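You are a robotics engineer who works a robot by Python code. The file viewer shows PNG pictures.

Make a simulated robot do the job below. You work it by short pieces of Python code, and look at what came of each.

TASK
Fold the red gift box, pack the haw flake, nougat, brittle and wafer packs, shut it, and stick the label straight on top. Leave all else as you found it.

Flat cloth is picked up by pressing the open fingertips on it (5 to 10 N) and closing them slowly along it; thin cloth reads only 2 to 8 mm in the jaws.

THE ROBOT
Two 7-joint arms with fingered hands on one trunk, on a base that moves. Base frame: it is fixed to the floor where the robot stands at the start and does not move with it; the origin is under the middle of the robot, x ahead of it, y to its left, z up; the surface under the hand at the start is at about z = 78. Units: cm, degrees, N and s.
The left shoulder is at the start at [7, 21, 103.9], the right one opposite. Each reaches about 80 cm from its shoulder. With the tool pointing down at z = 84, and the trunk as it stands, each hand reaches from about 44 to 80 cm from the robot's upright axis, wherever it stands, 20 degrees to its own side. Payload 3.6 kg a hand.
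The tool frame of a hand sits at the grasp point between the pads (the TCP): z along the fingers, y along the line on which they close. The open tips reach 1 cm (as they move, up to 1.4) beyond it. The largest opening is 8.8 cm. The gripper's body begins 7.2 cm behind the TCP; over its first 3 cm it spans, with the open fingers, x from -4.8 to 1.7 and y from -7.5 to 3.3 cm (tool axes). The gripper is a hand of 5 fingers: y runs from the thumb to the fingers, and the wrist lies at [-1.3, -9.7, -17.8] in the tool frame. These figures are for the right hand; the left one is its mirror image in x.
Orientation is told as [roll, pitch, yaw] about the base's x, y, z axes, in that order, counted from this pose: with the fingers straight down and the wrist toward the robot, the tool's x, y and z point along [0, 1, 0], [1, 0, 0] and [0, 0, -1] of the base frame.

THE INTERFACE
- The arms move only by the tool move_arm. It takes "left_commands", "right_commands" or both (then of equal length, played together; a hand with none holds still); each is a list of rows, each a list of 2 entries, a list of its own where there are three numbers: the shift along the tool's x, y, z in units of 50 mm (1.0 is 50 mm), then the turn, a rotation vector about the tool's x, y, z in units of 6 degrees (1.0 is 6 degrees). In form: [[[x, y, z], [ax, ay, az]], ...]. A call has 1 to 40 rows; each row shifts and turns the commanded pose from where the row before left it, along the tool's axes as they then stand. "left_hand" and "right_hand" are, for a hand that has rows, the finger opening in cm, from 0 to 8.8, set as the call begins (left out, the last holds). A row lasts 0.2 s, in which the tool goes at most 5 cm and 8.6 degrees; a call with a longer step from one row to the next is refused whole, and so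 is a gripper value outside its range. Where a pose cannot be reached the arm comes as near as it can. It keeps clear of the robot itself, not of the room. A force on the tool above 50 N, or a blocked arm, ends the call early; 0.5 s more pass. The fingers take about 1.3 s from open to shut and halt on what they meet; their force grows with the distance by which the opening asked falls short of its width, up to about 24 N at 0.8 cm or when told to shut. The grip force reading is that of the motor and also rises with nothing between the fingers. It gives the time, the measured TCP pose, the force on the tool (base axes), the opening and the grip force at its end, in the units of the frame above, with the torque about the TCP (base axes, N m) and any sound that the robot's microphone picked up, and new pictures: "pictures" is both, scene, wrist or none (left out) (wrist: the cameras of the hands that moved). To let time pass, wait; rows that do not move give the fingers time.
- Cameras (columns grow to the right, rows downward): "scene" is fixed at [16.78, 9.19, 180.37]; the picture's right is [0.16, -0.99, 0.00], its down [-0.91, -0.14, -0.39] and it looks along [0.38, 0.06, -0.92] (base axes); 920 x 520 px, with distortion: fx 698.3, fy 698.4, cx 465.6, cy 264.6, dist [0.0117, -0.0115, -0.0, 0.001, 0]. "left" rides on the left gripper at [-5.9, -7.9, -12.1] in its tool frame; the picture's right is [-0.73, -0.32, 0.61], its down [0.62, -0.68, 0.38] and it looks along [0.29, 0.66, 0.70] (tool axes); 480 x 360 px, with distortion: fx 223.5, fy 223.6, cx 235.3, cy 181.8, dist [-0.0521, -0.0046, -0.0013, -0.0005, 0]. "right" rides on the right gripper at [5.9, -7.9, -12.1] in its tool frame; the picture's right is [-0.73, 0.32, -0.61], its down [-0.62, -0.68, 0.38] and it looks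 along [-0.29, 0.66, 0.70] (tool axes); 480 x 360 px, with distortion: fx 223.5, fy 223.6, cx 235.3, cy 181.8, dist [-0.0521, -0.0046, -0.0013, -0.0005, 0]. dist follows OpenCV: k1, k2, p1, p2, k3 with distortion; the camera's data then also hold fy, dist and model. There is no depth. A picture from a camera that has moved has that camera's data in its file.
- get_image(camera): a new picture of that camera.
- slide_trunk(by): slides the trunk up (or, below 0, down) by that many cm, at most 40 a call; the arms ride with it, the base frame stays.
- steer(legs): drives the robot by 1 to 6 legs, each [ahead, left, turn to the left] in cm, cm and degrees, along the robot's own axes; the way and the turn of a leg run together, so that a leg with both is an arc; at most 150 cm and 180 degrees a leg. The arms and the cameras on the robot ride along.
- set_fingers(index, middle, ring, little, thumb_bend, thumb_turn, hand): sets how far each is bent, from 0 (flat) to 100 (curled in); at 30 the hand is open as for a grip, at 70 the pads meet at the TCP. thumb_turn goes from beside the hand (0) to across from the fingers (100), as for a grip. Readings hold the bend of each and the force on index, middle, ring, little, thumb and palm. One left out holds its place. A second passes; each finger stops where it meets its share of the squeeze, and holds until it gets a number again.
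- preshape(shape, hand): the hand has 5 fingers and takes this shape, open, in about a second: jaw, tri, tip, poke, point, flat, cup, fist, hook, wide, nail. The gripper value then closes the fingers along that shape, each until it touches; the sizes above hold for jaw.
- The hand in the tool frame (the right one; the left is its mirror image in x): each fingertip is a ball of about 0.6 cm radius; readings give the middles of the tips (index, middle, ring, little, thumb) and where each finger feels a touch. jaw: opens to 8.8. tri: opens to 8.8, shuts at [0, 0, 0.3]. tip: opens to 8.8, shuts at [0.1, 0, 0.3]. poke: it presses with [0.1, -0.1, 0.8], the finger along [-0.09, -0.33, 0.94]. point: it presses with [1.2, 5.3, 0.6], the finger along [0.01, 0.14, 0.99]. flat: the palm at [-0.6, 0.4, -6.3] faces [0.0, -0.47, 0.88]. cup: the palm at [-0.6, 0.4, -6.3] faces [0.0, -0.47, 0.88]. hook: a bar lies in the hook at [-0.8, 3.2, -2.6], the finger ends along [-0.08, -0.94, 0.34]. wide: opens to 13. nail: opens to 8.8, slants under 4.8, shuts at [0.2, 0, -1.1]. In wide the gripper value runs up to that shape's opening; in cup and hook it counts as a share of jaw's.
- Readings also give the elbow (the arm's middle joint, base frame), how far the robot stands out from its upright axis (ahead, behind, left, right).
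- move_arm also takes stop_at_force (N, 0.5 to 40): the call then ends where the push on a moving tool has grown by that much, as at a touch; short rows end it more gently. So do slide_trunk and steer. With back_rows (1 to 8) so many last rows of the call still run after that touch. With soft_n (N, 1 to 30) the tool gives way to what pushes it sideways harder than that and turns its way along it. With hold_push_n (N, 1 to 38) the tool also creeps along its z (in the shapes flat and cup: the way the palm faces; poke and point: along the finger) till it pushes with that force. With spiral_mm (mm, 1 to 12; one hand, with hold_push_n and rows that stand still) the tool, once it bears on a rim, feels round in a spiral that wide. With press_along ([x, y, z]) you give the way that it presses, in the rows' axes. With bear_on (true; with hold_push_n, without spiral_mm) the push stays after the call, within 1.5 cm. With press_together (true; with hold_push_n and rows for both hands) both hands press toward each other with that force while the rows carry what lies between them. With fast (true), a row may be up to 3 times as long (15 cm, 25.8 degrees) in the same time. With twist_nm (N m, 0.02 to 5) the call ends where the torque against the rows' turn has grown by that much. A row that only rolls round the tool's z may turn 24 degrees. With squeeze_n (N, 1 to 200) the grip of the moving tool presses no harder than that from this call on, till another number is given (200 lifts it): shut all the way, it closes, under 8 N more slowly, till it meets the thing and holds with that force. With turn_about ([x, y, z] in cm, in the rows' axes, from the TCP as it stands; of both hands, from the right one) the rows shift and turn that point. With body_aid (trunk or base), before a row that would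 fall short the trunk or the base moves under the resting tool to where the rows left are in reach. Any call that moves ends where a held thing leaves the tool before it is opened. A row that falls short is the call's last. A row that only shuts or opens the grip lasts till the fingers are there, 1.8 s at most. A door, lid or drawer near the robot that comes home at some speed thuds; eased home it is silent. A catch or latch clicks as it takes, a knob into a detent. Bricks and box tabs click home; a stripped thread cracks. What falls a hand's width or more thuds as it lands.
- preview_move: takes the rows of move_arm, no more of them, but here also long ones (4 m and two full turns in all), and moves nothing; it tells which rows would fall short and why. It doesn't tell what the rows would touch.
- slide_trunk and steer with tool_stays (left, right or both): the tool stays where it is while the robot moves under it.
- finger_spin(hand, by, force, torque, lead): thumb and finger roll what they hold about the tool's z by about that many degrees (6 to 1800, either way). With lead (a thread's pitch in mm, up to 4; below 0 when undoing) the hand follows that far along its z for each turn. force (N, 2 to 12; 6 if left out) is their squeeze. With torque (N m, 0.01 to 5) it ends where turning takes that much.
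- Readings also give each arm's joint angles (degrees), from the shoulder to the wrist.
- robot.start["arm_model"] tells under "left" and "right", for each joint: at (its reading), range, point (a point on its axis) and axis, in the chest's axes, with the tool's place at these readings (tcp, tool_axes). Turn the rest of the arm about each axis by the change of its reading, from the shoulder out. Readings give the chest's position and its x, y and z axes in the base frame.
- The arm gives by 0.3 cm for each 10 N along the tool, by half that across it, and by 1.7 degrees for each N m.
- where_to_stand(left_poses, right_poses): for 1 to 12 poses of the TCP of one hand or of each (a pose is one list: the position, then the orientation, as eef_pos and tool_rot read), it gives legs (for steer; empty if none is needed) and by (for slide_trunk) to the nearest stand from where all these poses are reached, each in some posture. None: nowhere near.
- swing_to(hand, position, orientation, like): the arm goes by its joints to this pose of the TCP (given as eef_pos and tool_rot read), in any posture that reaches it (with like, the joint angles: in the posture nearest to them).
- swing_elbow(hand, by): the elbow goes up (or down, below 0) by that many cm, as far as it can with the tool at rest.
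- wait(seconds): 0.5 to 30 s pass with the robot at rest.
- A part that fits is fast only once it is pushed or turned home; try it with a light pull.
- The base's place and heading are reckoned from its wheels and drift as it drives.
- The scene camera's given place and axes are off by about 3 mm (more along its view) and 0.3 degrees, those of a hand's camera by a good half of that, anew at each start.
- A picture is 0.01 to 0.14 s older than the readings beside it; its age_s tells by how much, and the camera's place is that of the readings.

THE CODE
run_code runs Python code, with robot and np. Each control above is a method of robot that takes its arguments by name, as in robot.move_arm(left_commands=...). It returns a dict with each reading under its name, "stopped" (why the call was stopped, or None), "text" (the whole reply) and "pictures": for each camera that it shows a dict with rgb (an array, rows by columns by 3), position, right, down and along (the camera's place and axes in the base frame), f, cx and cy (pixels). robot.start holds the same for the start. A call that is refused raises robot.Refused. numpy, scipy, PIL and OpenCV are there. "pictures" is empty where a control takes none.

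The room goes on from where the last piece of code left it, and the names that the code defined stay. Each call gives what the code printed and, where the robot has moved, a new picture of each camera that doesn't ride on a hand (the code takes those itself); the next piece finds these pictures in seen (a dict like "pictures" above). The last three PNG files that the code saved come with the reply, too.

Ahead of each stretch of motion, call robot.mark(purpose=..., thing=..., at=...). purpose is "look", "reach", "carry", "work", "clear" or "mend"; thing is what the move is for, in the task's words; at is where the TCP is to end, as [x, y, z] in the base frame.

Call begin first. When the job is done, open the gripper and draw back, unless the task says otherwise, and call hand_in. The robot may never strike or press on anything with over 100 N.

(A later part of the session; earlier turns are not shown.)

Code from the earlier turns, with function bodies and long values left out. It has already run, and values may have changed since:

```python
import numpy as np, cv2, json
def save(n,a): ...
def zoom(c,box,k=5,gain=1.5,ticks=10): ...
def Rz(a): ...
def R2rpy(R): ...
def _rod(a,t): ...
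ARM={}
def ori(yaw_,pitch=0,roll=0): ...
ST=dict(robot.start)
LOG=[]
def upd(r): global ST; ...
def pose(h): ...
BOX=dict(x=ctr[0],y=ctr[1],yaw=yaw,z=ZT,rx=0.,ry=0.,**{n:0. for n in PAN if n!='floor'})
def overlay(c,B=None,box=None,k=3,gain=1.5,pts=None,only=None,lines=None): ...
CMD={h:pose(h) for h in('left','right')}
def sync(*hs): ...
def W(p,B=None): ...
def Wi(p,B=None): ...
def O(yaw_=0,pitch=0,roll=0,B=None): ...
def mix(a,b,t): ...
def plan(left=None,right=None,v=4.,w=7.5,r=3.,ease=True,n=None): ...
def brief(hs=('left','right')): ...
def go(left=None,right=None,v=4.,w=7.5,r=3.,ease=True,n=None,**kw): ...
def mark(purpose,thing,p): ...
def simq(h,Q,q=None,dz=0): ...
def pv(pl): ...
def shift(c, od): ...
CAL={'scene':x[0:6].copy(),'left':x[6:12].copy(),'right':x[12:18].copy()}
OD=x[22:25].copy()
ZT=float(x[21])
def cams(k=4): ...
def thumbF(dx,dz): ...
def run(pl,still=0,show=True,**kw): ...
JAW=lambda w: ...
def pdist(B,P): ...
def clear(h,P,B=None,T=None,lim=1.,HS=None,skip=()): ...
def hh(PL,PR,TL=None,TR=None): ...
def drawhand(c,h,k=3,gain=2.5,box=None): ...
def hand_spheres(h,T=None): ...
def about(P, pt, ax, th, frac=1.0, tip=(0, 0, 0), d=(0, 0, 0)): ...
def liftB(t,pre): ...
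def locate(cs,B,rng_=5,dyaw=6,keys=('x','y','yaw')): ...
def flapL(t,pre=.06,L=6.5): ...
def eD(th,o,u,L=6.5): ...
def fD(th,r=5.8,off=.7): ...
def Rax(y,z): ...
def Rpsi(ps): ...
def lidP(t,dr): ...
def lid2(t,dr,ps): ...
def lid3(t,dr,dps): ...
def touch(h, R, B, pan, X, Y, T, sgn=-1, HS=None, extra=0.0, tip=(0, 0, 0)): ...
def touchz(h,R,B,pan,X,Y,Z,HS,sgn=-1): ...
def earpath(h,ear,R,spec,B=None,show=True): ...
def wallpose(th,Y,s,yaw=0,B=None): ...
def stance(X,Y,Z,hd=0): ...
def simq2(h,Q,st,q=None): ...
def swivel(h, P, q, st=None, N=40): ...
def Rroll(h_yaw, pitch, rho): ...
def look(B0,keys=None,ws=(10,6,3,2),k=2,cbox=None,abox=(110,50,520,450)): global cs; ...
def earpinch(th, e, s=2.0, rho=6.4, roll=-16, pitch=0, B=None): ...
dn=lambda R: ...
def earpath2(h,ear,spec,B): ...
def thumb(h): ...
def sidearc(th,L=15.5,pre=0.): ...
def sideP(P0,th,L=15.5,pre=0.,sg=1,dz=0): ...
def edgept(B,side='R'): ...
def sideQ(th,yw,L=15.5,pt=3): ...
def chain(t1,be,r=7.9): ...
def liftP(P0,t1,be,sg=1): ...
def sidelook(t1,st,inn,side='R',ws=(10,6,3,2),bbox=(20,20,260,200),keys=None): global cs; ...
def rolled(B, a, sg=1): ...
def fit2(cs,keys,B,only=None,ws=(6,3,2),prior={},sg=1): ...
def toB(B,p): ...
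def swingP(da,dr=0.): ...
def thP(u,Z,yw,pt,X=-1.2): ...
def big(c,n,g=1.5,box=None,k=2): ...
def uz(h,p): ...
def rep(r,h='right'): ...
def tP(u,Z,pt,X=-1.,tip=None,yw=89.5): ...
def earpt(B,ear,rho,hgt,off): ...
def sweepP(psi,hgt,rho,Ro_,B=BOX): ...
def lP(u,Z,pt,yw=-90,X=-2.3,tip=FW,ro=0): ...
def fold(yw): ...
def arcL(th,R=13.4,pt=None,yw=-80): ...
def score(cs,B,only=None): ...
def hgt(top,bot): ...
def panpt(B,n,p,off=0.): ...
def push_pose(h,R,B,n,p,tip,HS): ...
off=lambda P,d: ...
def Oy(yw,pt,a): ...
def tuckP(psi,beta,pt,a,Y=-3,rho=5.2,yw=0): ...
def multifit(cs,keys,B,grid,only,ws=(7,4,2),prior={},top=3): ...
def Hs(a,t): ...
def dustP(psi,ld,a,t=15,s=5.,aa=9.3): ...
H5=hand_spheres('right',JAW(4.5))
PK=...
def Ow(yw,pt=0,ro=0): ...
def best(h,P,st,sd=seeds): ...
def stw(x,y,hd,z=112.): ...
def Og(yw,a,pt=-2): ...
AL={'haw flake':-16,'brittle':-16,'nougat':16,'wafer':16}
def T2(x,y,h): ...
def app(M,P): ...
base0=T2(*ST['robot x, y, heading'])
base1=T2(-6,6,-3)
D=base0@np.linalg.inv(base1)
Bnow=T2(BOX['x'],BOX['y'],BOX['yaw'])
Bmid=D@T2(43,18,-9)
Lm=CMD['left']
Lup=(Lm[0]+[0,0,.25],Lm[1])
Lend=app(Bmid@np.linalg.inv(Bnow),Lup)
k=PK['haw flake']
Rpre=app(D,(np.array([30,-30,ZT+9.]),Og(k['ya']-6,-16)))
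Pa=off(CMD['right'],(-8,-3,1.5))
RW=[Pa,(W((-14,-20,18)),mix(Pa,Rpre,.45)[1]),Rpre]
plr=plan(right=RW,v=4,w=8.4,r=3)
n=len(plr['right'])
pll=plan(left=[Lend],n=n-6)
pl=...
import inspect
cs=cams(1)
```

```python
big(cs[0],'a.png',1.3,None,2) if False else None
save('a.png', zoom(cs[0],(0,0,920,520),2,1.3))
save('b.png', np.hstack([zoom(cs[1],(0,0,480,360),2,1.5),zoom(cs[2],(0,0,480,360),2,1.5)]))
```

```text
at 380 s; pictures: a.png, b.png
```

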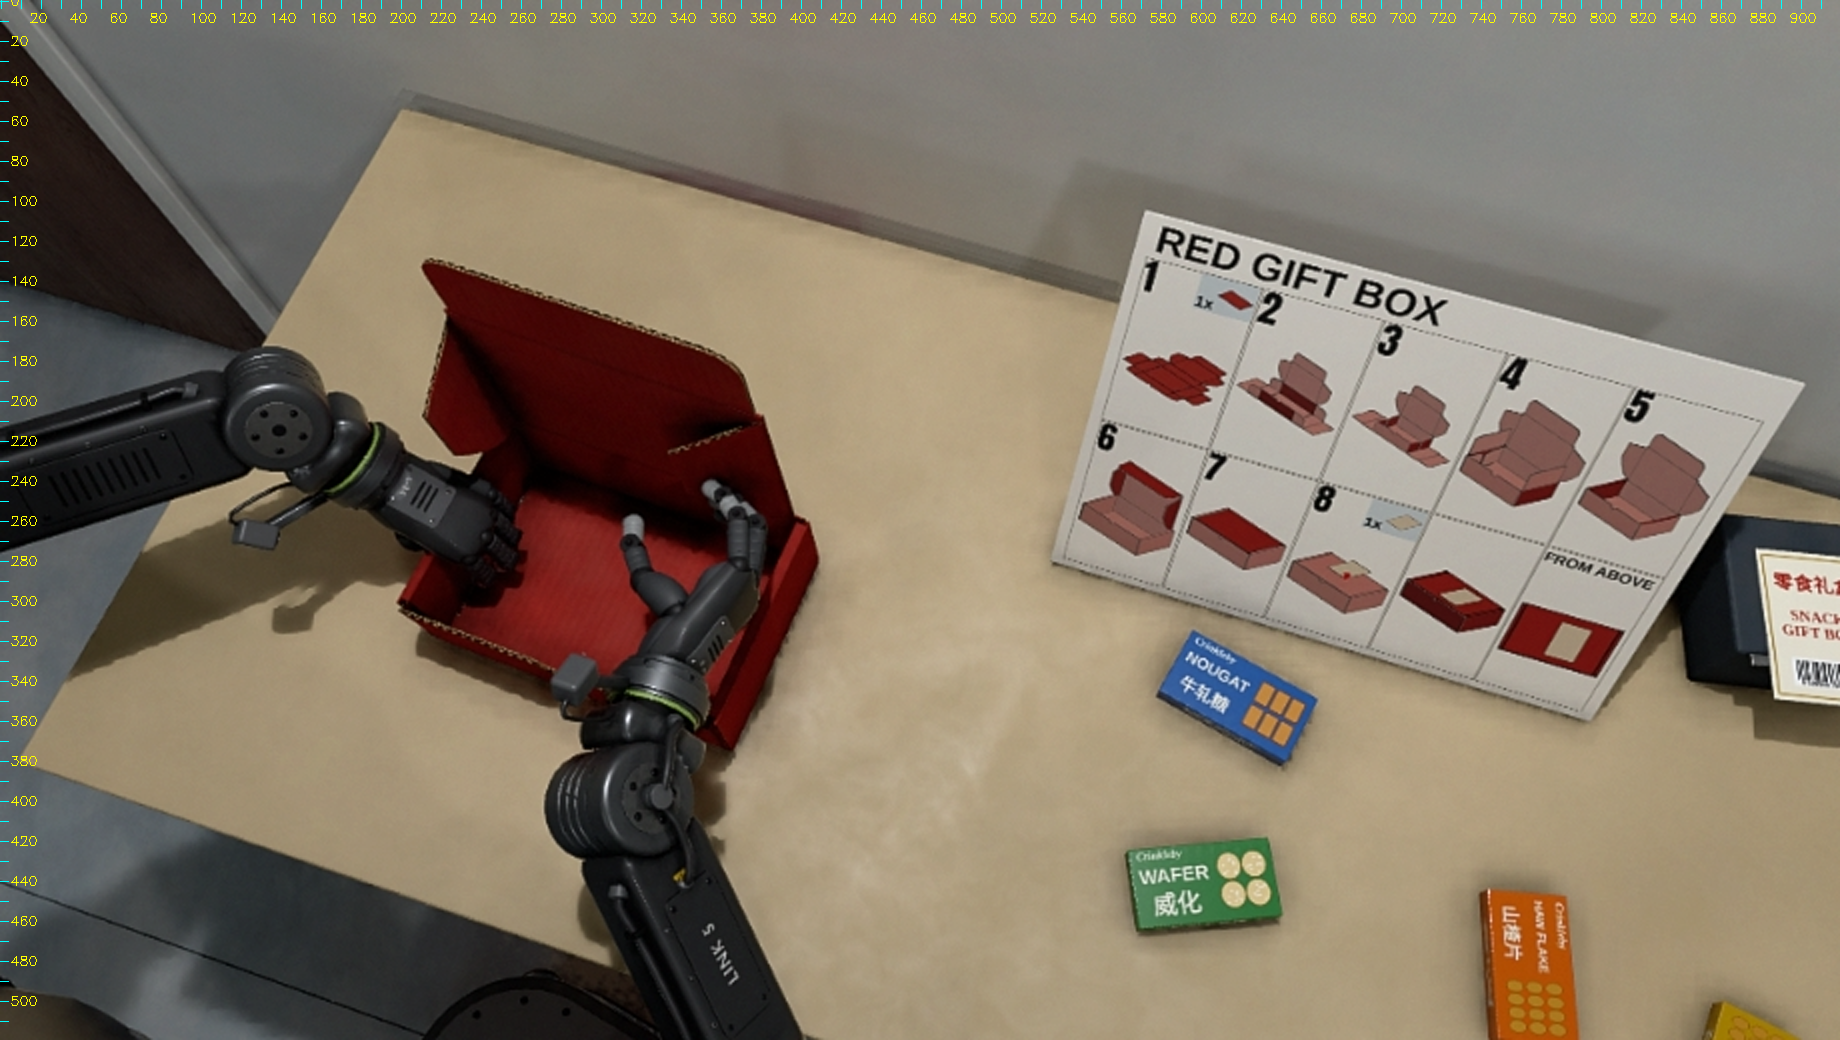

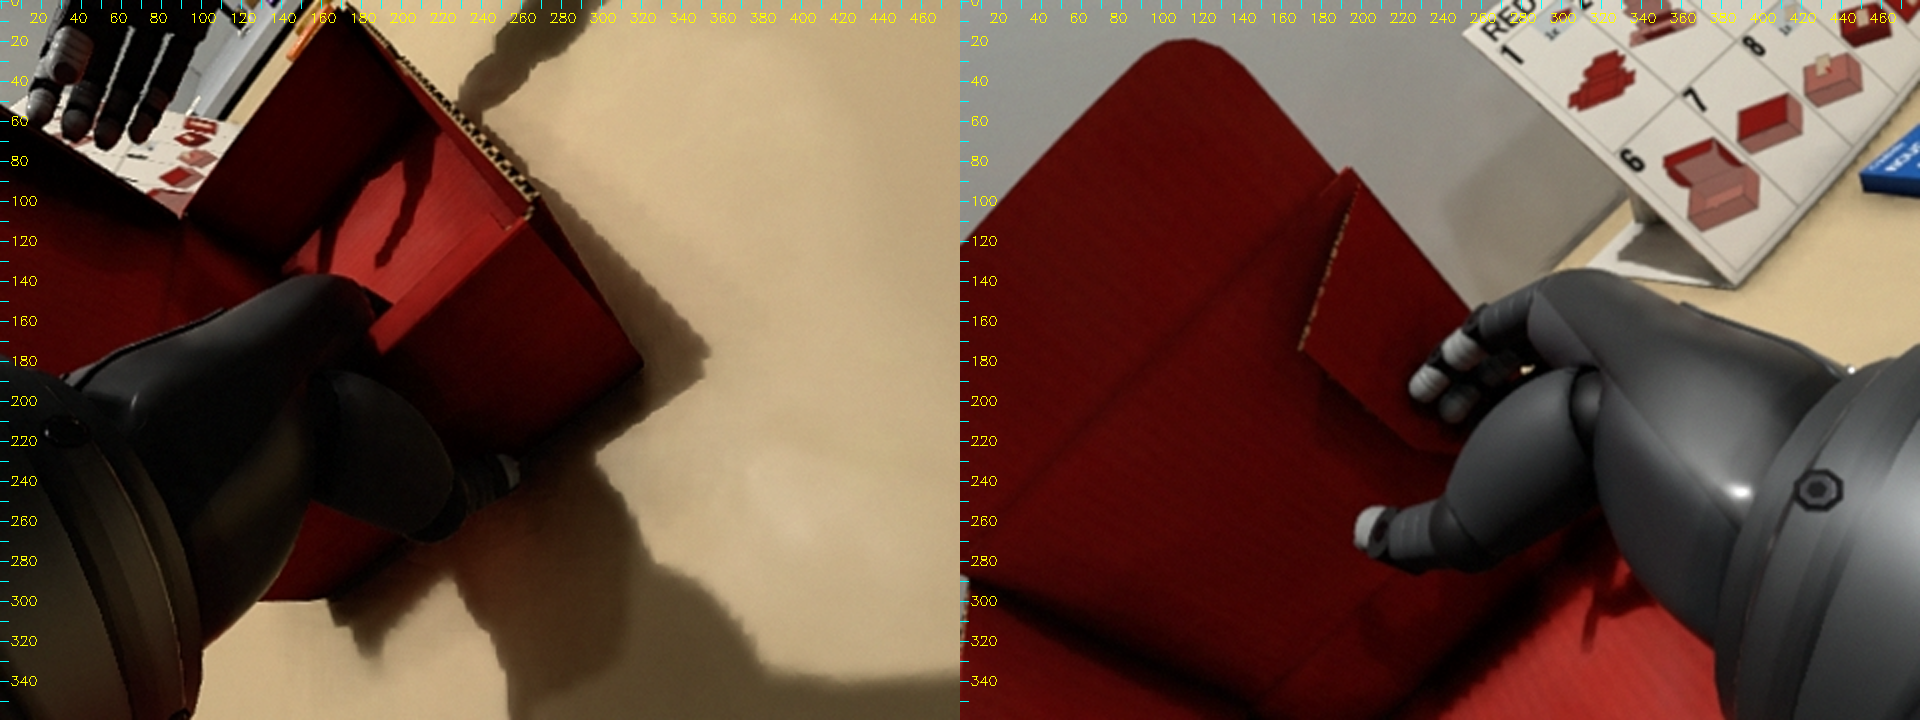

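```python
for h in pl:
    print(h)
    for (p,R),(q,e,m,P) in zip(pl[h],simq(h,pl[h])):
        print(p.round(1),R2rpy(R).round(0),np.round(q).astype(int),round(e,2),round(m), 'elbow',P[3].round(0))
print(ARM['right']['rng'])
print({k:v for k,v in ST.items() if k not in('pictures','text')})
print(PK)
```

```text
54 -23 143  20 -29  78] 0.0 1 elbow [-7. -0. 93.]
[33.6 22.5 96.1] [ 48. -29. -13.] [  2  64 -23 143  26 -22  74] 0.0 1 elbow [-8. -3. 98.]
[32.3 21.2 96. ] [ 41. -31.  -4.] [  4  75 -25 142  31 -14  70] 0.0 2 elbow [ -8.  -5. 103.]
[31.2 19.5 95.5] [ 34. -32.   5.] [ 18  85 -40 140  41  -5  59] 0.0 4 elbow [ -9.  -6. 108.]
[30.2 17.5 94.6] [ 26. -32.  14.] [ 42  89 -64 137 139  -6 -44] 0.01 7 elbow [ -9.  -7. 111.]
[29.3 15.4 93.7] [ 19. -31.  23.] [ 65  91 -87 133 145 -15 -56] 0.0 11 elbow [-10.  -6. 111.]
[28.4 13.3 92.8] [ 12. -29.  31.] [  84   92 -104  130  142  -23  -60] 0.0 14 elbow [-11.  -6. 111.]
[27.5 11.2 91.9] [  6. -26.  39.] [  87   93 -105  127  139  -30  -65] 0.0 17 elbow [-11.  -6. 111.]
[26.6  9.1 90.9] [  0. -22.  46.] [  86   94 -103  124  137  -37  -70] 0.0 20 elbow [-11.  -6. 111.]
[25.7  7.  90. ] [ -5. -18.  53.] [  84   94 -100  121  134  -42  -76] 0.0 23 elbow [-12.  -6. 111.]
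[24.7  4.9 89.1] [ -9. -13.  60.] [ 81  95 -97 119 131 -47 -81] 0.0 25 elbow [-12.  -6. 112.]
[23.8  2.8 88.2] [-13.  -8.  65.] [ 78  95 -94 117 128 -50 -87] 0.0 27 elbow [-12.  -6. 112.]
[23.2  1.3 87.5] [-15.  -4.  69.] [ 75  95 -91 116 125 -52 -91] 0.0 28 elbow [-12.  -6. 112.]
[22.9  0.6 87.2] [-16.  -2.  71.] [ 73  96 -89 116 124 -53 -93] 0.0 28 elbow [-12.  -6. 112.]
left
[50.4 50.3 78.2] [   0.   -0. -102.] [ 54  60 -71  97 103 -56 -59] 0.0 25 elbow [ 35.  81. 102.]
[50.4 50.3 78.2] [   0.   -0. -102.] [ 55  60 -73  97 103 -55 -59] 0.0 26 elbow [ 35.  81. 103.]
[50.4 50.3 78.2] [   0.   -0. -102.] [ 55  60 -74  97 104 -55 -60] 0.0 26 elbow [ 35.  81. 103.]
[50.4 50.3 78.7] [   0.   -0. -102.] [ 56  60 -74  97 104 -55 -59] 0.0 26 elbow [ 36.  82. 103.]
[50.4 50.3 79.1] [   0.   -0. -102.] [ 57  61 -75  98 104 -55 -59] 0.0 26 elbow [ 36.  82. 103.]
[50.4 50.3 79.3] [   0.   -0. -102.] [ 58  61 -75  98 105 -55 -59] 0.0 26 elbow [ 36.  82. 104.]
[50.5 50.5 79.3] [   0.   -0. -103.] [ 58  61 -75  97 105 -55 -60] 0.0 26 elbow [ 36.  82. 104.]
[50.7 50.8 79.3] [   0.   -0. -104.] [ 59  61 -76  96 106 -56 -62] 0.0 25 elbow [ 36.  82. 104.]
[50.9 51.2 79.3] [   0.   -0. -105.] [ 59  61 -77  96 108 -57 -64] 0.0 24 elbow [ 36.  82. 104.]
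[51.  51.5 79.3] [   0.   -0. -106.] [ 60  61 -78  95 109 -57 -66] 0.0 24 elbow [ 36.  82. 104.]
[51.2 51.8 79.3] [   0.   -0. -107.] [ 61  61 -79  94 110 -58 -68] 0.0 23 elbow [ 36.  82. 104.]
[51.4 52.2 79.3] [   0.   -0. -108.] [ 62  61 -80  93 111 -59 -70] 0.0 22 elbow [ 36.  82. 105.]
[51.6 52.5 79.3] [   0.   -0. -109.] [ 63  61 -81  92 113 -59 -72] 0.0 22 elbow [ 36.  82. 105.]
[51.8 52.9 79.3] [   0.   -0. -110.] [ 64  61 -82  91 114 -60 -74] 0.0 21 elbow [ 36.  81. 105.]
[52.  53.2 79.3] [   0.   -0. -111.] [ 65  61 -83  90 115 -60 -75] 0.0 21 elbow [ 36.  81. 105.]
[52.1 53.5 79.3] [   0.   -0. -112.] [ 66  61 -84  89 116 -61 -77] 0.0 20 elbow [ 36.  81. 105.]
[52.3 53.9 79.3] [   0.   -0. -113.] [ 67  61 -86  88 117 -62 -79] 0.0 19 elbow [ 37.  81. 106.]
[52.5 54.2 79.3] [   0.   -0. -114.] [ 68  61 -87  87 118 -62 -81] 0.0 19 elbow [ 37.  81. 106.]
[52.7 54.5 79.3] [   0.   -0. -115.] [ 69  61 -89  86 120 -63 -83] 0.0 18 elbow [ 37.  81. 106.]
[52.8 54.8 79.3] [   0.   -0. -115.] [ 70  61 -90  86 120 -63 -84] 0.0 18 elbow [ 37.  81. 106.]
[52.9 54.9 79.3] [   0.   -0. -116.] [ 71  61 -90  85 121 -64 -85] 0.0 17 elbow [ 37.  81. 106.]
[[ -66.  170.]
 [ -23.  147.]
 [-147.  147.]
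 [   2.  144.]
 [-164.  164.]
 [ -81.   81.]
 [-172.  172.]]
{'stopped': None, 'time': 380.1, 'left_eef_pos': [50.4, 50.32, 79.02], 'left_tool_rot': [0.1, -0.1, -102.1], 'left_contact_force': [0.3, 1.9, 26.4], 'left_torque': [-0.06, 0.01, -0.02], 'left_grip_width': 1.2, 'left_gripper_force': 24.4, 'left_shape': 'wide', 'left_bend': [71.0, 70.0, 69.0, 68.0, 65.0, 100.0], 'left_finger forces': [25.8, 5.3, 2.2, 0.0, 22.4, 2.2], 'left_fingertips': [[-0.59, 0.67, 0.07], [0.96, 0.8, 0.13], [2.27, 0.81, 0.08], [3.57, 0.99, -0.93], [-0.1, -0.85, 0.1]], 'left_joint angles': [51.5, 59.9, -67.2, 98.0, 101.1, -58.0, -57.6], 'left_elbow': [35.32, 81.96, 102.07], 'right_eef_pos': [51.31, 31.54, 94.31], 'right_tool_rot': [79.7, -0.1, -57.2], 'right_contact_force': [-1.3, -0.9, -0.5], 'right_torque': [0.04, -0.01, -0.06], 'right_grip_width': 4.46, 'right_gripper_force': 0.1, 'right_shape': 'jaw', 'right_bend': [51.0, 50.0, 50.0, 50.0, 50.0, 100.0], 'right_finger forces': [1.7, 0.0, 0.1, 0.0, 0.0, 0.0], 'right_fingertips': [[0.46, 2.73, 0.32], [-0.99, 2.79, 0.3], [-2.34, 2.74, -0.06], [-3.61, 3.02, -0.93], [0.0, -2.96, 0.15]], 'right_joint angles': [19.9, 11.1, -46.0, 115.2, -27.4, -54.1, 128.1], 'right_elbow': [9.18, 15.82, 84.27], 'trunk travel left (down, up)': [-65.8, 28.2], 'robot x, y, heading': [-1.11, 45.49, -19.9], 'stands out': [57.3, 26.7, 53.5, 31.8], 'chest position': [-0.78, 45.56, 112.14], 'chest axes': [[0.9404, -0.34, 0.0007], [0.34, 0.9404, 0.0], [-0.0007, 0.0003, 1.0]], 'arm_model': {'left': {'at': [65.41, 128.97, -62.02, 126.4, 106.45, -50.57, 1.06], 'range': [[-66.0, 170.0], [-23.0, 147.0], [-147.0, 147.0], [2.0, 144.0], [-164.0, 164.0], [-81.0, 81.0], [-172.0, 172.0]], 'point': [[6.84, 14.06, 0.05], [6.84, 20.85, 0.06], [1.57, 28.0, 2.47], [-8.33, 46.3, 8.52], [1.05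, 48.95, 9.0], [20.84, 48.67, 8.2], [24.16, 48.68, 3.82]], 'axis': [[0.0, -1.0, -0.0017], [0.4148, -0.0015, 0.9099], [0.5723, -0.777, -0.2622], [-0.0345, 0.2967, -0.9544], [-0.9991, 0.0141, 0.0405], [-0.0147, -0.9998, -0.0136], [-0.6034, -0.0019, 0.7974]], 'slides': [False, False, False, False, False, False, False], 'tcp': [30.56, 47.46, -9.56], 'tool_axes': [[0.0, 1.0, 0.0024], [1.0, 0.0, 0.002], [0.002, 0.0024, -1.0]]}, 'right': {'at': [117.08, 10.41, -100.68, 105.72, -102.95, 80.8, -82.71], 'range': [[-66.0, 170.0], [-23.0, 147.0], [-147.0, 147.0], [2.0, 144.0], [-164.0, 164.0], [-81.0, 81.0], [-172.0, 172.0]], 'point': [[6.84, -14.41, 0.0], [6.84, -21.21, -0.01], [14.89, -22.87, 4.12], [34.39, -23.96, 13.52], [37.0, -14.57, 12.84], [36.93, 4.83, 8.87], [40.25, 4.84, 4.48]], 'axis': [[0.0, -1.0, -0.0017], [0.4567, 0.0015, -0.8896], [0.875, -0.1814, 0.4488], [-0.419, 0.1807, 0.8898], [-0.0035, 0.9797, -0.2006], [-0.7909, -0.1255, -0.5989], [0.6034, 0.0021, -0.7974]], 'slides': [False, False, False, False, False, False, False], 'tcp': [46.65, 6.13, -8.89], 'tool_axes': [[-0.0001, 1.0, 0.0025], [1.0, 0.0001, 0.002], [0.002, 0.0025, -1.0]]}}, "left joints allow a turn about the tool's z of": [130.0, -100.0], "right joints allow a turn about the tool's z of": [40.0, -330.0], 'left_mean force': [5.93, 9.29, 23.7], 'right_mean force': [-10.32, -18.22, 20.24], 'right_still pressing with': 16, 'right_touch': [[0.81, 2.87, 1.03], None, None, None, None], 'stopped in row 2 (right hand)': 'the held thing left the tool; the commanded pose is now the measured one', 'left_touch': [[-0.63, 0.52, 0.25], [0.79, 0.51, 0.29], [2.28, 0.43, 0.03], None, [-0.09, -0.48, 0.13]], 'stopped in row 4 (left hand)': "the force on the tool changed by as much as was asked; the commanded pose now lies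 on the row's line, as far along as the tool got", 'stopped in row 9 (left hand)': 'the force on the tool passed its limit at 52 N (the readings are from after the stop); the commanded pose is now the measured one', 'stopped in row 7 (left hand)': "the force on the tool changed by as much as was asked; the commanded pose now lies on the row's line, as far along as the tool got", 'stops so far': '1, the hardest at 52 N', 'stopped in row 7 (right hand)': 'the torque grew by the amount asked; the commanded pose is now the measured one', 'left_still pressing with': 26, 'stopped in row 3 (right hand)': 'the held thing left the tool; the commanded pose is now the measured one', 'heard': 'click, click'}
{'haw flake': {'c': (32.5, -30.7), 'ya': 93.9, 'h': 2.0, 'L': 10.3, 'W': 5.4}, 'nougat': {'c': (49.0, -9.35), 'ya': -21.8, 'h': 1.6, 'L': 10.4, 'W': 5.45}, 'brittle': {'c': (26.6, -44.1), 'ya': 68.5, 'h': 1.6, 'L': 10.3, 'W': 5.4}, 'wafer': {'c': (34.84, -7.82), 'ya': 13.8, 'h': 2.0, 'L': 10.05, 'W': 5.45}}
at 380 s; pictures: none, as the robot has not moved
```

```python
def qstat(h,Q,st=None,q=None):
    o=simq(h,Q,q) if st is None else simq2(h,Q,st,q)
    q=np.array([a[0] for a in o]); q0=np.array(ST[h+'_joint angles'])
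    return dict(minm=round(min(a[2] for a in o)),maxe=round(max(a[1] for a in o),2),maxdq=round(np.abs(np.diff(np.vstack([q0,q]) if st is None else q,axis=0)).max()),end=np.round(q[-1]).astype(int).tolist(),elbz=round(min(a[3][3][2] for a in o)))
res=[]
for w1 in [W((-4,-8.5,17.5)),W((-3.5,-9.5,18))]:
  for w2 in [(38,16,98),(41,17,96),(36,12,96),(40,12,95),(42,18,100)]:
    for t in (.25,.4,.55):
        R2=mix(RW[0],Rpre,t)[1]
        wp=[(w1,RW[0][1]),(np.array(w2,float),R2),Rpre]
        Q=plan(right=wp,r=5)['right']; s=qstat('right',Q); res.append((s['minm'],w1.round(1),w2,t,len(Q),s,wp))
for r_ in sorted(res,key=lambda a:-a[0])[:12]: print(r_[1:6])
```

```text
(array([44. , 30.2, 95.7]), (41, 17, 96), 0.4, 23, {'minm': 11, 'maxe': np.float64(0.0), 'maxdq': 53, 'end': [49, 96, -67, 116, -53, 51, 85], 'elbz': 82})
(array([44. , 30.2, 95.7]), (41, 17, 96), 0.55, 23, {'minm': 11, 'maxe': np.float64(0.0), 'maxdq': 31, 'end': [-36, 77, 29, 116, 113, -65, -86], 'elbz': 82})
(array([44. , 30.2, 95.7]), (40, 12, 95), 0.55, 23, {'minm': 11, 'maxe': np.float64(0.0), 'maxdq': 49, 'end': [52, 96, -70, 116, -53, 51, 85], 'elbz': 82})
(array([44.3, 29.1, 96.2]), (41, 17, 96), 0.4, 23, {'minm': 11, 'maxe': np.float64(0.0), 'maxdq': 53, 'end': [49, 96, -67, 116, -53, 51, 85], 'elbz': 82})
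(array([44.3, 29.1, 96.2]), (41, 17, 96), 0.55, 23, {'minm': 11, 'maxe': np.float64(0.0), 'maxdq': 32, 'end': [-36, 77, 29, 116, 113, -65, -86], 'elbz': 82})
(array([44.3, 29.1, 96.2]), (40, 12, 95), 0.4, 23, {'minm': 11, 'maxe': np.float64(0.0), 'maxdq': 38, 'end': [47, 96, -66, 116, -53, 51, 85], 'elbz': 82})
(array([44.3, 29.1, 96.2]), (40, 12, 95), 0.55, 23, {'minm': 11, 'maxe': np.float64(0.0), 'maxdq': 49, 'end': [52, 96, -70, 116, -53, 51, 85], 'elbz': 82})
(array([44.3, 29.1, 96.2]), (42, 18, 100), 0.55, 23, {'minm': 11, 'maxe': np.float64(0.0), 'maxdq': 21, 'end': [-36, 77, 29, 116, 113, -65, -86], 'elbz': 82})
(array([44. , 30.2, 95.7]), (41, 17, 96), 0.25, 23, {'minm': 10, 'maxe': np.float64(0.0), 'maxdq': 28, 'end': [45, 96, -64, 116, -53, 50, 84], 'elbz': 82})
(array([44. , 30.2, 95.7]), (40, 12, 95), 0.25, 23, {'minm': 10, 'maxe': np.float64(0.0), 'maxdq': 21, 'end': [41, 97, -59, 116, -52, 50, 84], 'elbz': 82})
(array([44. , 30.2, 95.7]), (40, 12, 95), 0.4, 23, {'minm': 10, 'maxe': np.float64(0.0), 'maxdq': 37, 'end': [47, 96, -66, 116, -53, 51, 85], 'elbz': 82})
(array([44. , 30.2, 95.7]), (42, 18, 100), 0.4, 23, {'minm': 10, 'maxe': np.float64(0.0), 'maxdq': 32, 'end': [-36, 77, 29, 116, 113, -65, -86], 'elbz': 82})
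at 380 s; pictures: none, as the robot has not moved
```

```python
w1=W((-4,-8.5,17.5))
RW=[(w1,RW[0][1]),(np.array([40,12,96.]),mix(RW[0],Rpre,.25)[1]),Rpre]
Lq=pl['left']
Qr=plan(right=RW,r=5)['right']
n=len(Qr); Lq2=[Lq[0]]*(n-len(Lq))+list(Lq)
pl2={'left':Lq2,'right':Qr}
def tabd(P,r0=5.):
    # least height of the arm's links above the table top where they are over it
    e=np.array([20.8,18.]); nn=Rz(-8.3)[:2,0]; o=99
    for a,b in((P[3],P[5]),(P[1],P[3])):
        for t in np.linspace(0,1,21):
            p=a+(b-a)*t; s=(p[:2]-e)@nn; o=min(o,np.hypot(min(s,0),max(p[2]-ZT,0)))
    return o
b_={**BOX,'dustR':88}
for (p,R),(q,e,m,P),L in zip(Qr,simq('right',Qr),Lq2):
    print(p.round(1),R2rpy(R).round(0),np.round(q).astype(int),round(m),'elb',P[3].round(0),'tab',round(tabd(P),1),clear('right',(p,R),b_,JAW(4.5),1.5)[:2],L[0].round(1))
pv(pl2)
```

```text
[49.4 31.2 94.7] [ 80.  -0. -57.] [ 11   5 -38 120 -26 -51 115] 24 elb [ 6. 20. 82.] tab 11.8 [(-0.76, 'index', 'dustR'), (-0.74, 'middle', 'dustR')] [50.4 50.3 78.2]
[45.8 30.2 95.4] [ 79.  -1. -57.] [  4   6 -35 128 -23 -51 109] 16 elb [ 2. 20. 82.] tab 13.6 [(-0.54, 'middle', 'dustR'), (-0.49, 'index', 'dustR')] [50.4 50.3 78.2]
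[43.5 27.2 95.7] [ 78.  -4. -53.] [  2  13 -30 134 -13 -49 101] 10 elb [-0. 17. 82.] tab 14.9 [(0.89, 'index', 'dustR'), (1.32, 'middle', 'dustR')] [50.4 50.3 78.2]
[42.5 23.5 95.8] [ 75.  -9. -48.] [  2  23 -24 135   0 -44  95] 9 elb [-2. 12. 84.] tab 15.8 [] [50.4 50.3 78.2]
[41.7 19.8 95.9] [ 71. -14. -43.] [  3  35 -19 133  13 -37  91] 11 elb [-3.  6. 87.] tab 17.0 [] [50.4 50.3 78.2]
[40.9 16.3 95.9] [ 67. -18. -38.] [  3  47 -17 130  24 -27  86] 14 elb [-5.  1. 91.] tab 18.7 [] [50.4 50.3 78.7]
[40.  13.8 95.7] [ 63. -22. -31.] [  5  59 -19 127  33 -17  81] 17 elb [-6. -2. 96.] tab 20.1 [] [50.4 50.3 79.1]
[38.9 12.1 95.3] [ 58. -25. -25.] [  9  70 -26 124  40  -7  76] 20 elb [ -7.  -5. 101.] tab 20.6 [] [50.4 50.3 79.3]
[37.8 10.8 94.8] [ 52. -28. -18.] [ 25  79 -46 122  41   3  74] 22 elb [ -7.  -6. 106.] tab 20.9 [] [50.5 50.5 79.3]
[36.7  9.9 94.3] [ 46. -30. -10.] [ 47  83 -70 119  25  10  88] 25 elb [ -7.  -7. 109.] tab 21.1 [] [50.7 50.8 79.3]
[35.6  9.  93.7] [ 40. -31.  -3.] [ 55  85 -78 118   8  15  99] 26 elb [ -7.  -7. 109.] tab 21.4 [] [50.9 51.2 79.3]
[34.4  8.3 93.1] [ 33. -32.   5.] [ 57  86 -79 116  -3  20 104] 28 elb [ -8.  -7. 110.] tab 21.8 [] [51.  51.5 79.3]
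[33.3  7.5 92.5] [ 27. -32.  13.] [ 57  87 -78 115 -12  25 106] 29 elb [ -8.  -7. 110.] tab 22.3 [] [51.2 51.8 79.3]
[32.1  6.7 92. ] [ 20. -31.  21.] [ 56  88 -76 113 -18  30 106] 31 elb [ -8.  -7. 110.] tab 22.7 [] [51.4 52.2 79.3]
[31.   6.  91.4] [ 14. -29.  29.] [ 54  88 -74 112 -23  34 105] 32 elb [ -9.  -7. 111.] tab 23.3 [] [51.6 52.5 79.3]
[29.8  5.2 90.8] [  8. -27.  36.] [ 53  89 -72 112 -28  38 103] 32 elb [ -9.  -7. 111.] tab 23.8 [] [51.8 52.9 79.3]
[28.7  4.4 90.2] [  3. -24.  43.] [ 52  90 -70 112 -32  41 101] 32 elb [ -9.  -6. 111.] tab 24.3 [] [52.  53.2 79.3]
[27.5  3.7 89.6] [ -2. -20.  50.] [ 50  91 -68 112 -37  44  98] 32 elb [-10.  -6. 112.] tab 24.8 [] [52.1 53.5 79.3]
[26.4  2.9 89. ] [ -6. -16.  55.] [ 49  92 -66 112 -41  47  95] 32 elb [-10.  -6. 112.] tab 25.2 [] [52.3 53.9 79.3]
[25.2  2.1 88.4] [-10. -12.  61.] [ 47  93 -65 113 -44  48  92] 31 elb [-11.  -6. 112.] tab 25.6 [] [52.5 54.2 79.3]
[24.1  1.4 87.8] [-13.  -7.  66.] [ 45  95 -63 114 -48  50  88] 30 elb [-11.  -6. 113.] tab 25.9 [] [52.7 54.5 79.3]
[23.3  0.8 87.4] [-15.  -4.  69.] [ 43  96 -61 115 -51  50  85] 29 elb [-11.  -6. 113.] tab 26.0 [] [52.8 54.8 79.3]
[22.9  0.6 87.2] [-16.  -2.  71.] [ 41  96 -60 116 -52  50  84] 28 elb [-12.  -6. 114.] tab 26.1 [] [52.9 54.9 79.3]
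23 rows; ['every row is in reach']
at 380 s; pictures: scene
```

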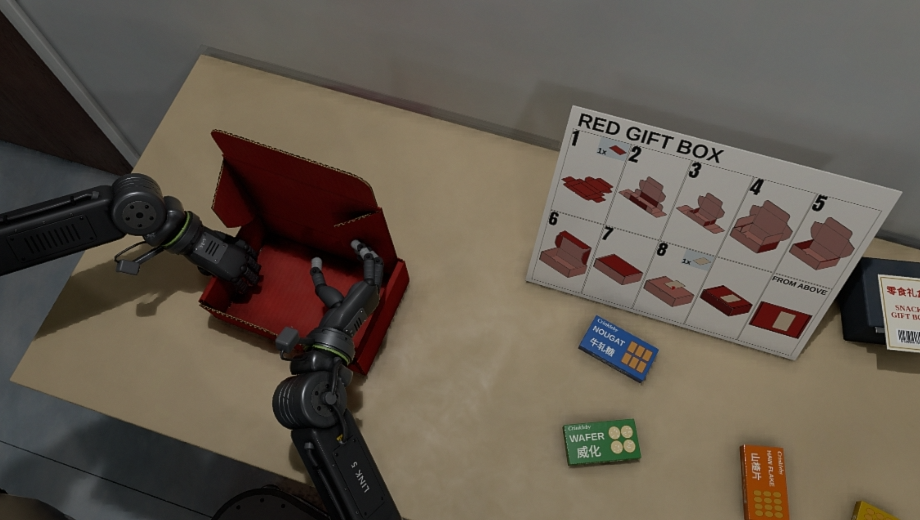

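```python
mark('clear','right dust flap of the gift box',Rpre[0])
try:
    r=run(pl2,pictures='both')
except RuntimeError as e: print('ERR',e)
cs=cams(2)
save('b.png', np.hstack([zoom(cs[1],(0,0,480,360),2,1.5),zoom(cs[2],(0,0,480,360),2,1.5)]))
print(ST['robot x, y, heading'],ST['chest position'])
```

```text
t 386.2 stopped: None ["left joints allow a turn about the tool's z of: [70.0, -120.0]", "right joints allow a turn about the tool's z of: [90.0, -40.0]", 'stops so far: 1, the hardest at 52 N']
left box [-0.65 17.41  0.94] rpy [  -0.3   -0.1 -103.3] err [-0.06 -0.11 -0.13] 0.4 F [0.8, -0.1, 5.9] w 1.03 ff [20.6, 3.3, 0.8, 0.0, 22.4, 1.7] q [52, 59, -65, 86, 109, -72, -80]
right box [-18.27 -41.77   8.94] rpy [-16.1  -2.1  83.3] err [ 0.13  0.14 -0.06] 0.1 F [0.8, 0.3, -0.3] w 4.51 ff [0.0, 0.0, 0.0, 0.0, 0.0, 0.0] q [21, 99, -43, 116, -47, 46, 79]
[-1.11, 45.49, -19.9] [-0.51, 45.56, 112.43]
at 386 s; pictures: scene, b.png
```

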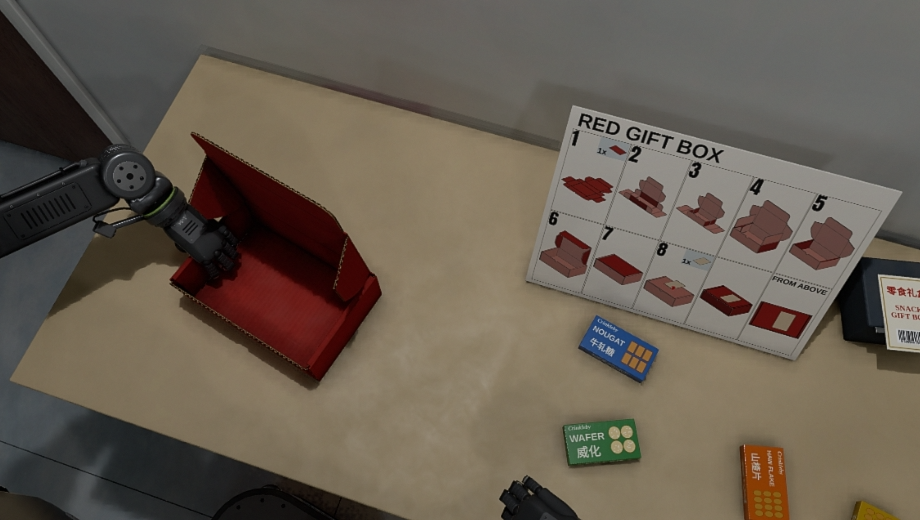

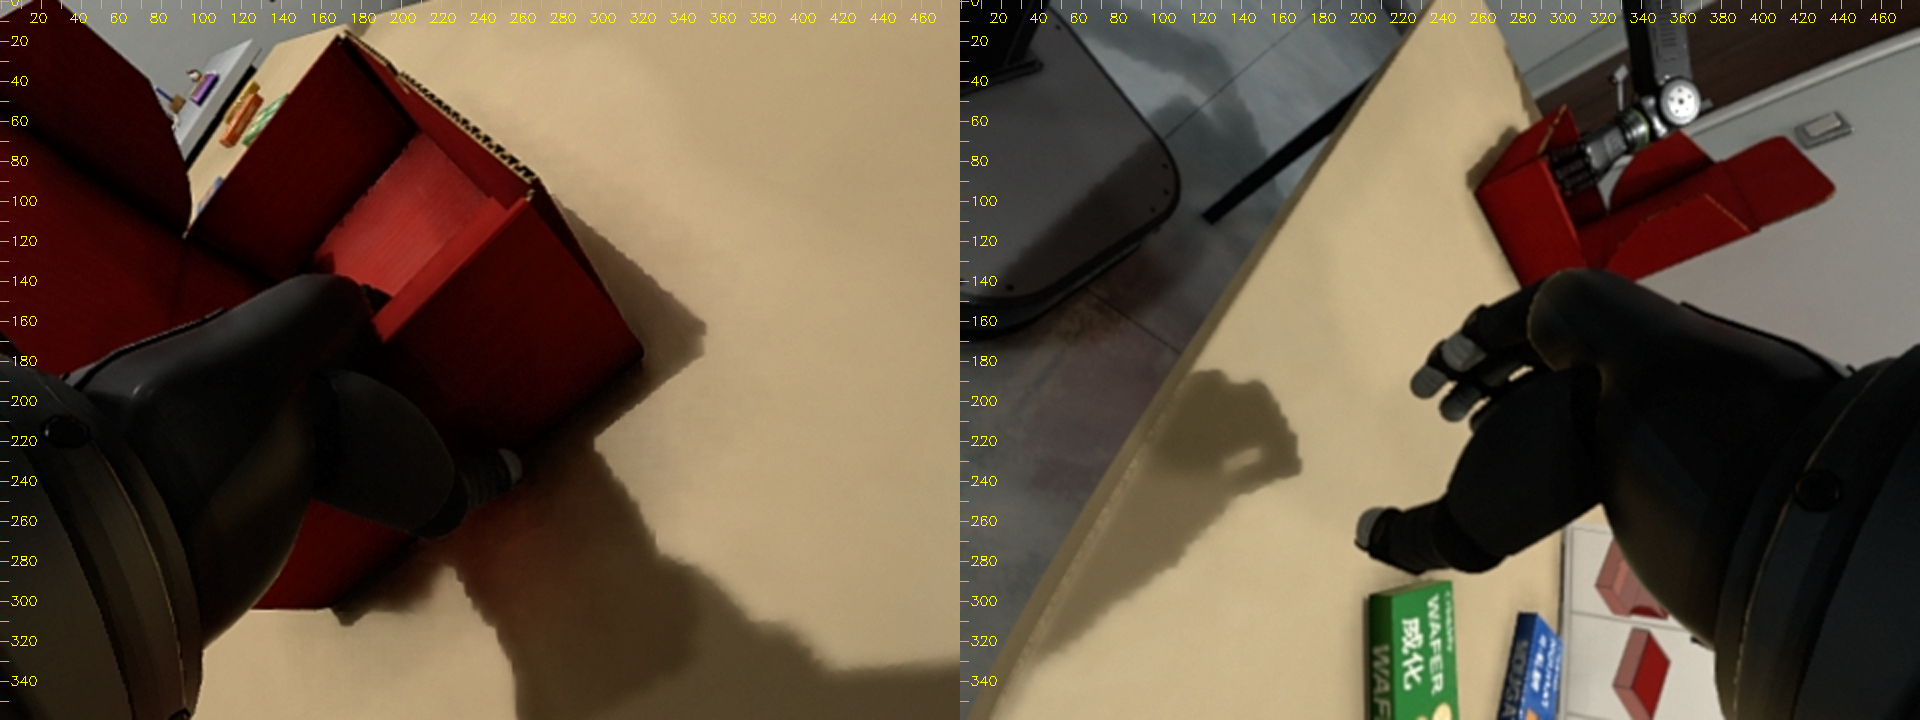

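```python
cs=cams(4)
Bn={**BOX,'x':49.26,'y':42.73,'yaw':-25.9,'dustR':88}
on=None
Bn=multifit(cs,['x','y','yaw','lid','back','dustR','dustL','front'],Bn,{'dustR':[80,90,100],'lid':[5,12],'yaw':[-25,-22]},on,prior={'x':1.5,'y':1.5,'yaw':4,'dustR':12,'lid':8})
save('a.png',overlay(cs[0],Bn,(130,100,430,400),4))
save('b.png',np.hstack([overlay(cs[1],Bn,(0,0,480,360),2),overlay(cs[2],Bn,(240,20,480,200),4)]))
```

```text
288 {'x': 49.74, 'y': 42.26, 'yaw': -23.1, 'lid': 7.15, 'back': 89.16, 'dustR': 76.7, 'dustL': 94.44, 'front': 86.49}
286 {'x': 49.73, 'y': 42.26, 'yaw': -23.01, 'lid': 6.99, 'back': 89.25, 'dustR': 76.45, 'dustL': 94.58, 'front': 86.83}
285 {'x': 49.73, 'y': 42.26, 'yaw': -23.01, 'lid': 7.0, 'back': 89.25, 'dustR': 77.18, 'dustL': 94.57, 'front': 86.83}
at 386 s; pictures: a.png, b.png
```

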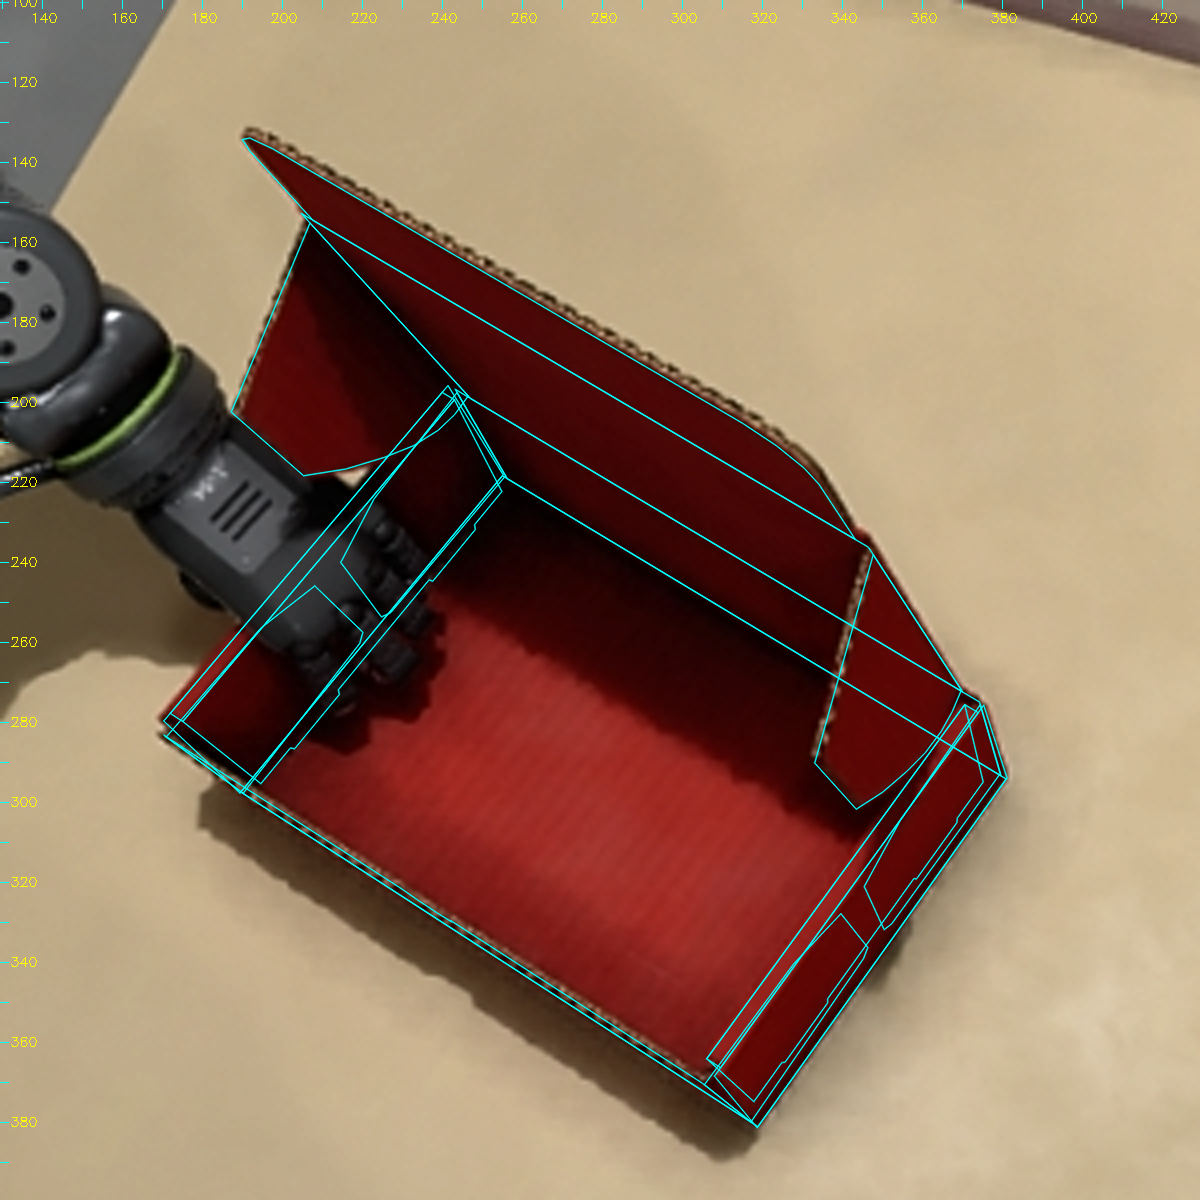

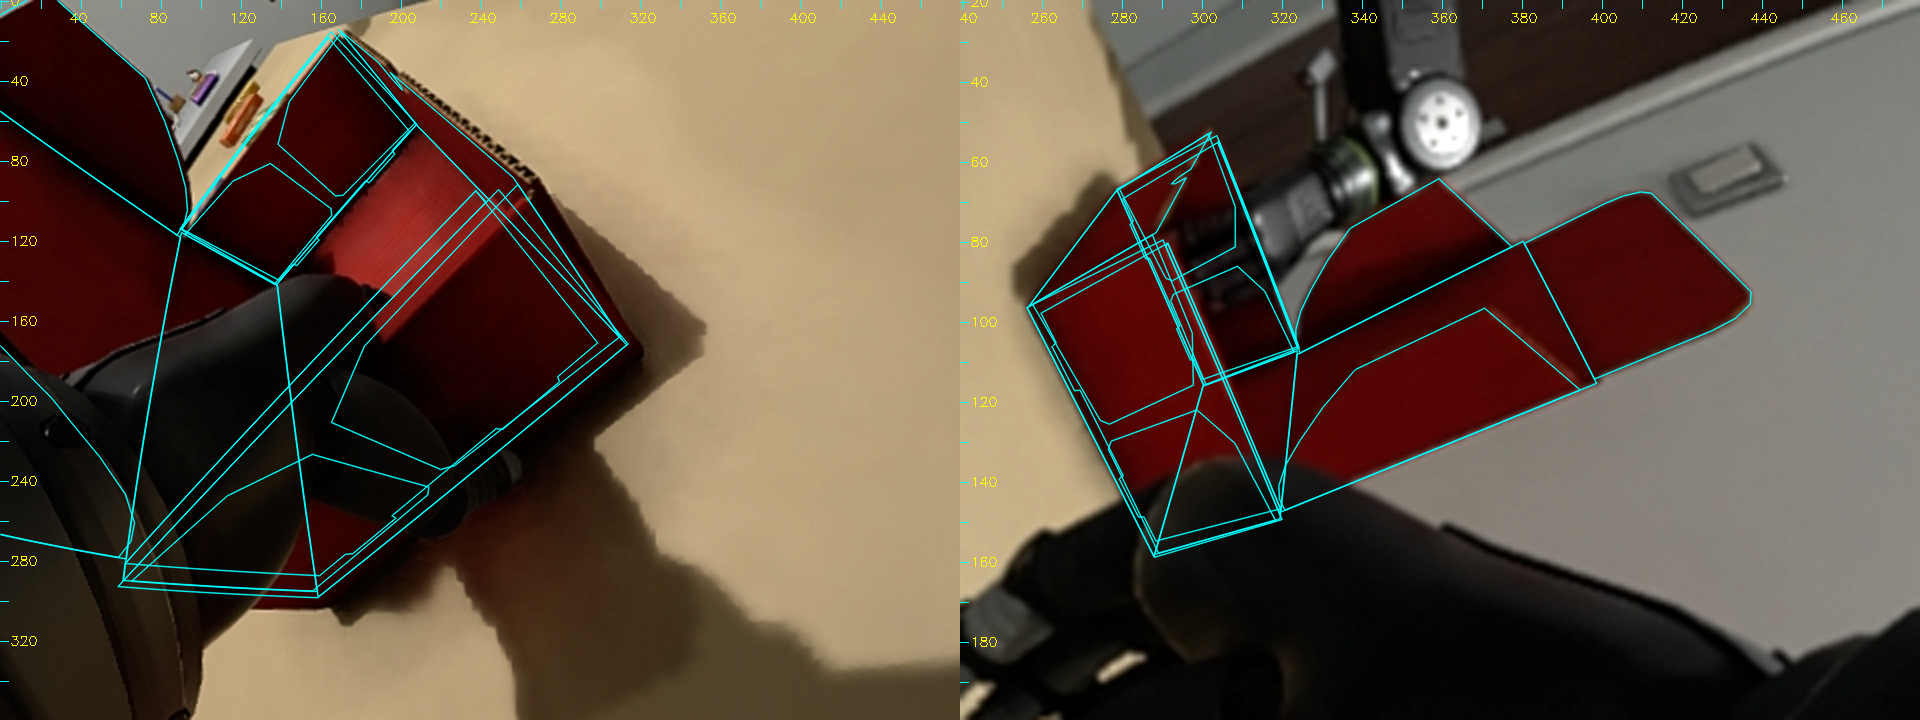

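```python
BOX.update({k:Bn[k] for k in('x','y','yaw','lid','back','dustR','dustL','front')})
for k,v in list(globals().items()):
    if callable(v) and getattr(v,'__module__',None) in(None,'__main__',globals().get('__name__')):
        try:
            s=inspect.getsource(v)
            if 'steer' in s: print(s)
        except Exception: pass
last=None
for l in LOG:
    if 'robot x, y, heading' in l and l['robot x, y, heading']!=last:
        last=l['robot x, y, heading']; print(l['time'],last,[x for x in l.get('text','').split('\n') if 'leg' in x or 'drove' in x or 'bump' in x])
import linecache
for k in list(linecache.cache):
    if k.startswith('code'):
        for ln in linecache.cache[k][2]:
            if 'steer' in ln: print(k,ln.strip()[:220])
print(OD, CAL)
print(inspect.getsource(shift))
```

```text
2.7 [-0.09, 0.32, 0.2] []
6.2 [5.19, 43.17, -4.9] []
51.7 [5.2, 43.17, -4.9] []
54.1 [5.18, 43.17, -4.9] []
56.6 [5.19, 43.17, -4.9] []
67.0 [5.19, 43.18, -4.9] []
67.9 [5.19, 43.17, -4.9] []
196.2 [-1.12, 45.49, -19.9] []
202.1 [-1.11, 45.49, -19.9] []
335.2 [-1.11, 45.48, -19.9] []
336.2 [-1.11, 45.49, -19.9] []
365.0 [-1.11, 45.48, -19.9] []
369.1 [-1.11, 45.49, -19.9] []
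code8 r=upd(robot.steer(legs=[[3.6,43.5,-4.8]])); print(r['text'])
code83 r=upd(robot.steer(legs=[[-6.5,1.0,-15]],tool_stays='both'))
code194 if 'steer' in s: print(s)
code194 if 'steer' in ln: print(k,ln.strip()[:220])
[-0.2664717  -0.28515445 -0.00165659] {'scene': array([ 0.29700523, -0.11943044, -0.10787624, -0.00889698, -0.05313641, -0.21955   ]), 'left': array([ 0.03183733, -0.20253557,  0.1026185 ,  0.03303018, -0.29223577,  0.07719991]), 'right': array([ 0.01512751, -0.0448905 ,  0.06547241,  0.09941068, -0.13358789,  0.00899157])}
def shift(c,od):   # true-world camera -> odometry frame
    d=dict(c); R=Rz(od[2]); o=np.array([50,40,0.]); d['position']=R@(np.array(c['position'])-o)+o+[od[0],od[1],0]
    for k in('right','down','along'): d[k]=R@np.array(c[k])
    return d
at 386 s; pictures: none, as the robot has not moved
```

```python
def leg(b1,b0=None):
    b0=b0 or ST['robot x, y, heading']; th=b1[2]-b0[2]; d=Rz(-(b0[2]+th/2))[:2,:2]@(np.array(b1[:2])-b0[:2]); s=np.sinc(np.radians(th)/2/np.pi)
    return [round(float(d[0]/s),2),round(float(d[1]/s),2),round(float(th),2)]
b0=list(ST['robot x, y, heading']); b1=[-6,6,-3]
lg=leg(b1); M=T2(*b1)@np.linalg.inv(T2(*b0))
print(lg,'box ->',(M@[BOX['x'],BOX['y'],1]).round(1),'right ->',app(M,pose('right'))[0].round(1))
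mark('carry','red gift box',app(M,pose('left'))[0])
Pl0=pose('left')
r=upd(robot.steer(legs=[lg])); print([l for l in r['text'].split('\n') if not l.startswith(('left_','right_'))])
b2=ST['robot x, y, heading']; M=T2(*b2)@np.linalg.inv(T2(*b0))
for h in CMD: CMD[h]=app(M,CMD[h])
xy=M@[BOX['x'],BOX['y'],1]; BOX.update(x=xy[0],y=xy[1],yaw=BOX['yaw']+b2[2]-b0[2])
brief()
cs=cams(4)
save('b.png', np.hstack([zoom(cs[1],(0,0,480,360),2,1.5),zoom(cs[2],(0,0,480,360),2,1.5)]))
```

```text
[3.06, -39.82, 16.9] box -> [43.6 17.7  1. ] right -> [ 30.1 -29.8  87.1]
['time: 389.0', 'trunk travel left (down, up): [-66.0, 28.0]', 'robot x, y, heading: [-5.82, 5.22, -3.0]', 'stands out: [54.2, 26.7, 52.8, 58.1]', 'chest position: [-5.76, 5.56, 112.4]', 'chest axes: [[0.9983, -0.058, -0.0016], [0.058, 0.9983, 0.0006], [0.0016, -0.0007, 1.0]]', 'stops so far: 1, the hardest at 52 N']
left box [-2.38 12.56  0.98] rpy [ -0.3   0.3 -93.1] err [-0.34 -0.26 -0.09] 0.8 F [0.9, 1.4, 4.1] w 1.06 ff [16.2, 3.2, 0.6, 0.0, 18.5, 1.1] q [53, 59, -65, 86, 109, -72, -80]
right box [ -9.08 -48.75   8.89] rpy [-16.2  -2.2  93.7] err [-0.7   0.21 -0.11] 0.5 F [0.7, 0.7, 0.6] w 4.51 ff [0.0, 0.1, 0.0, 0.1, 0.0, 0.0] q [21, 99, -43, 117, -47, 46, 80]
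at 389 s; pictures: scene, b.png
```

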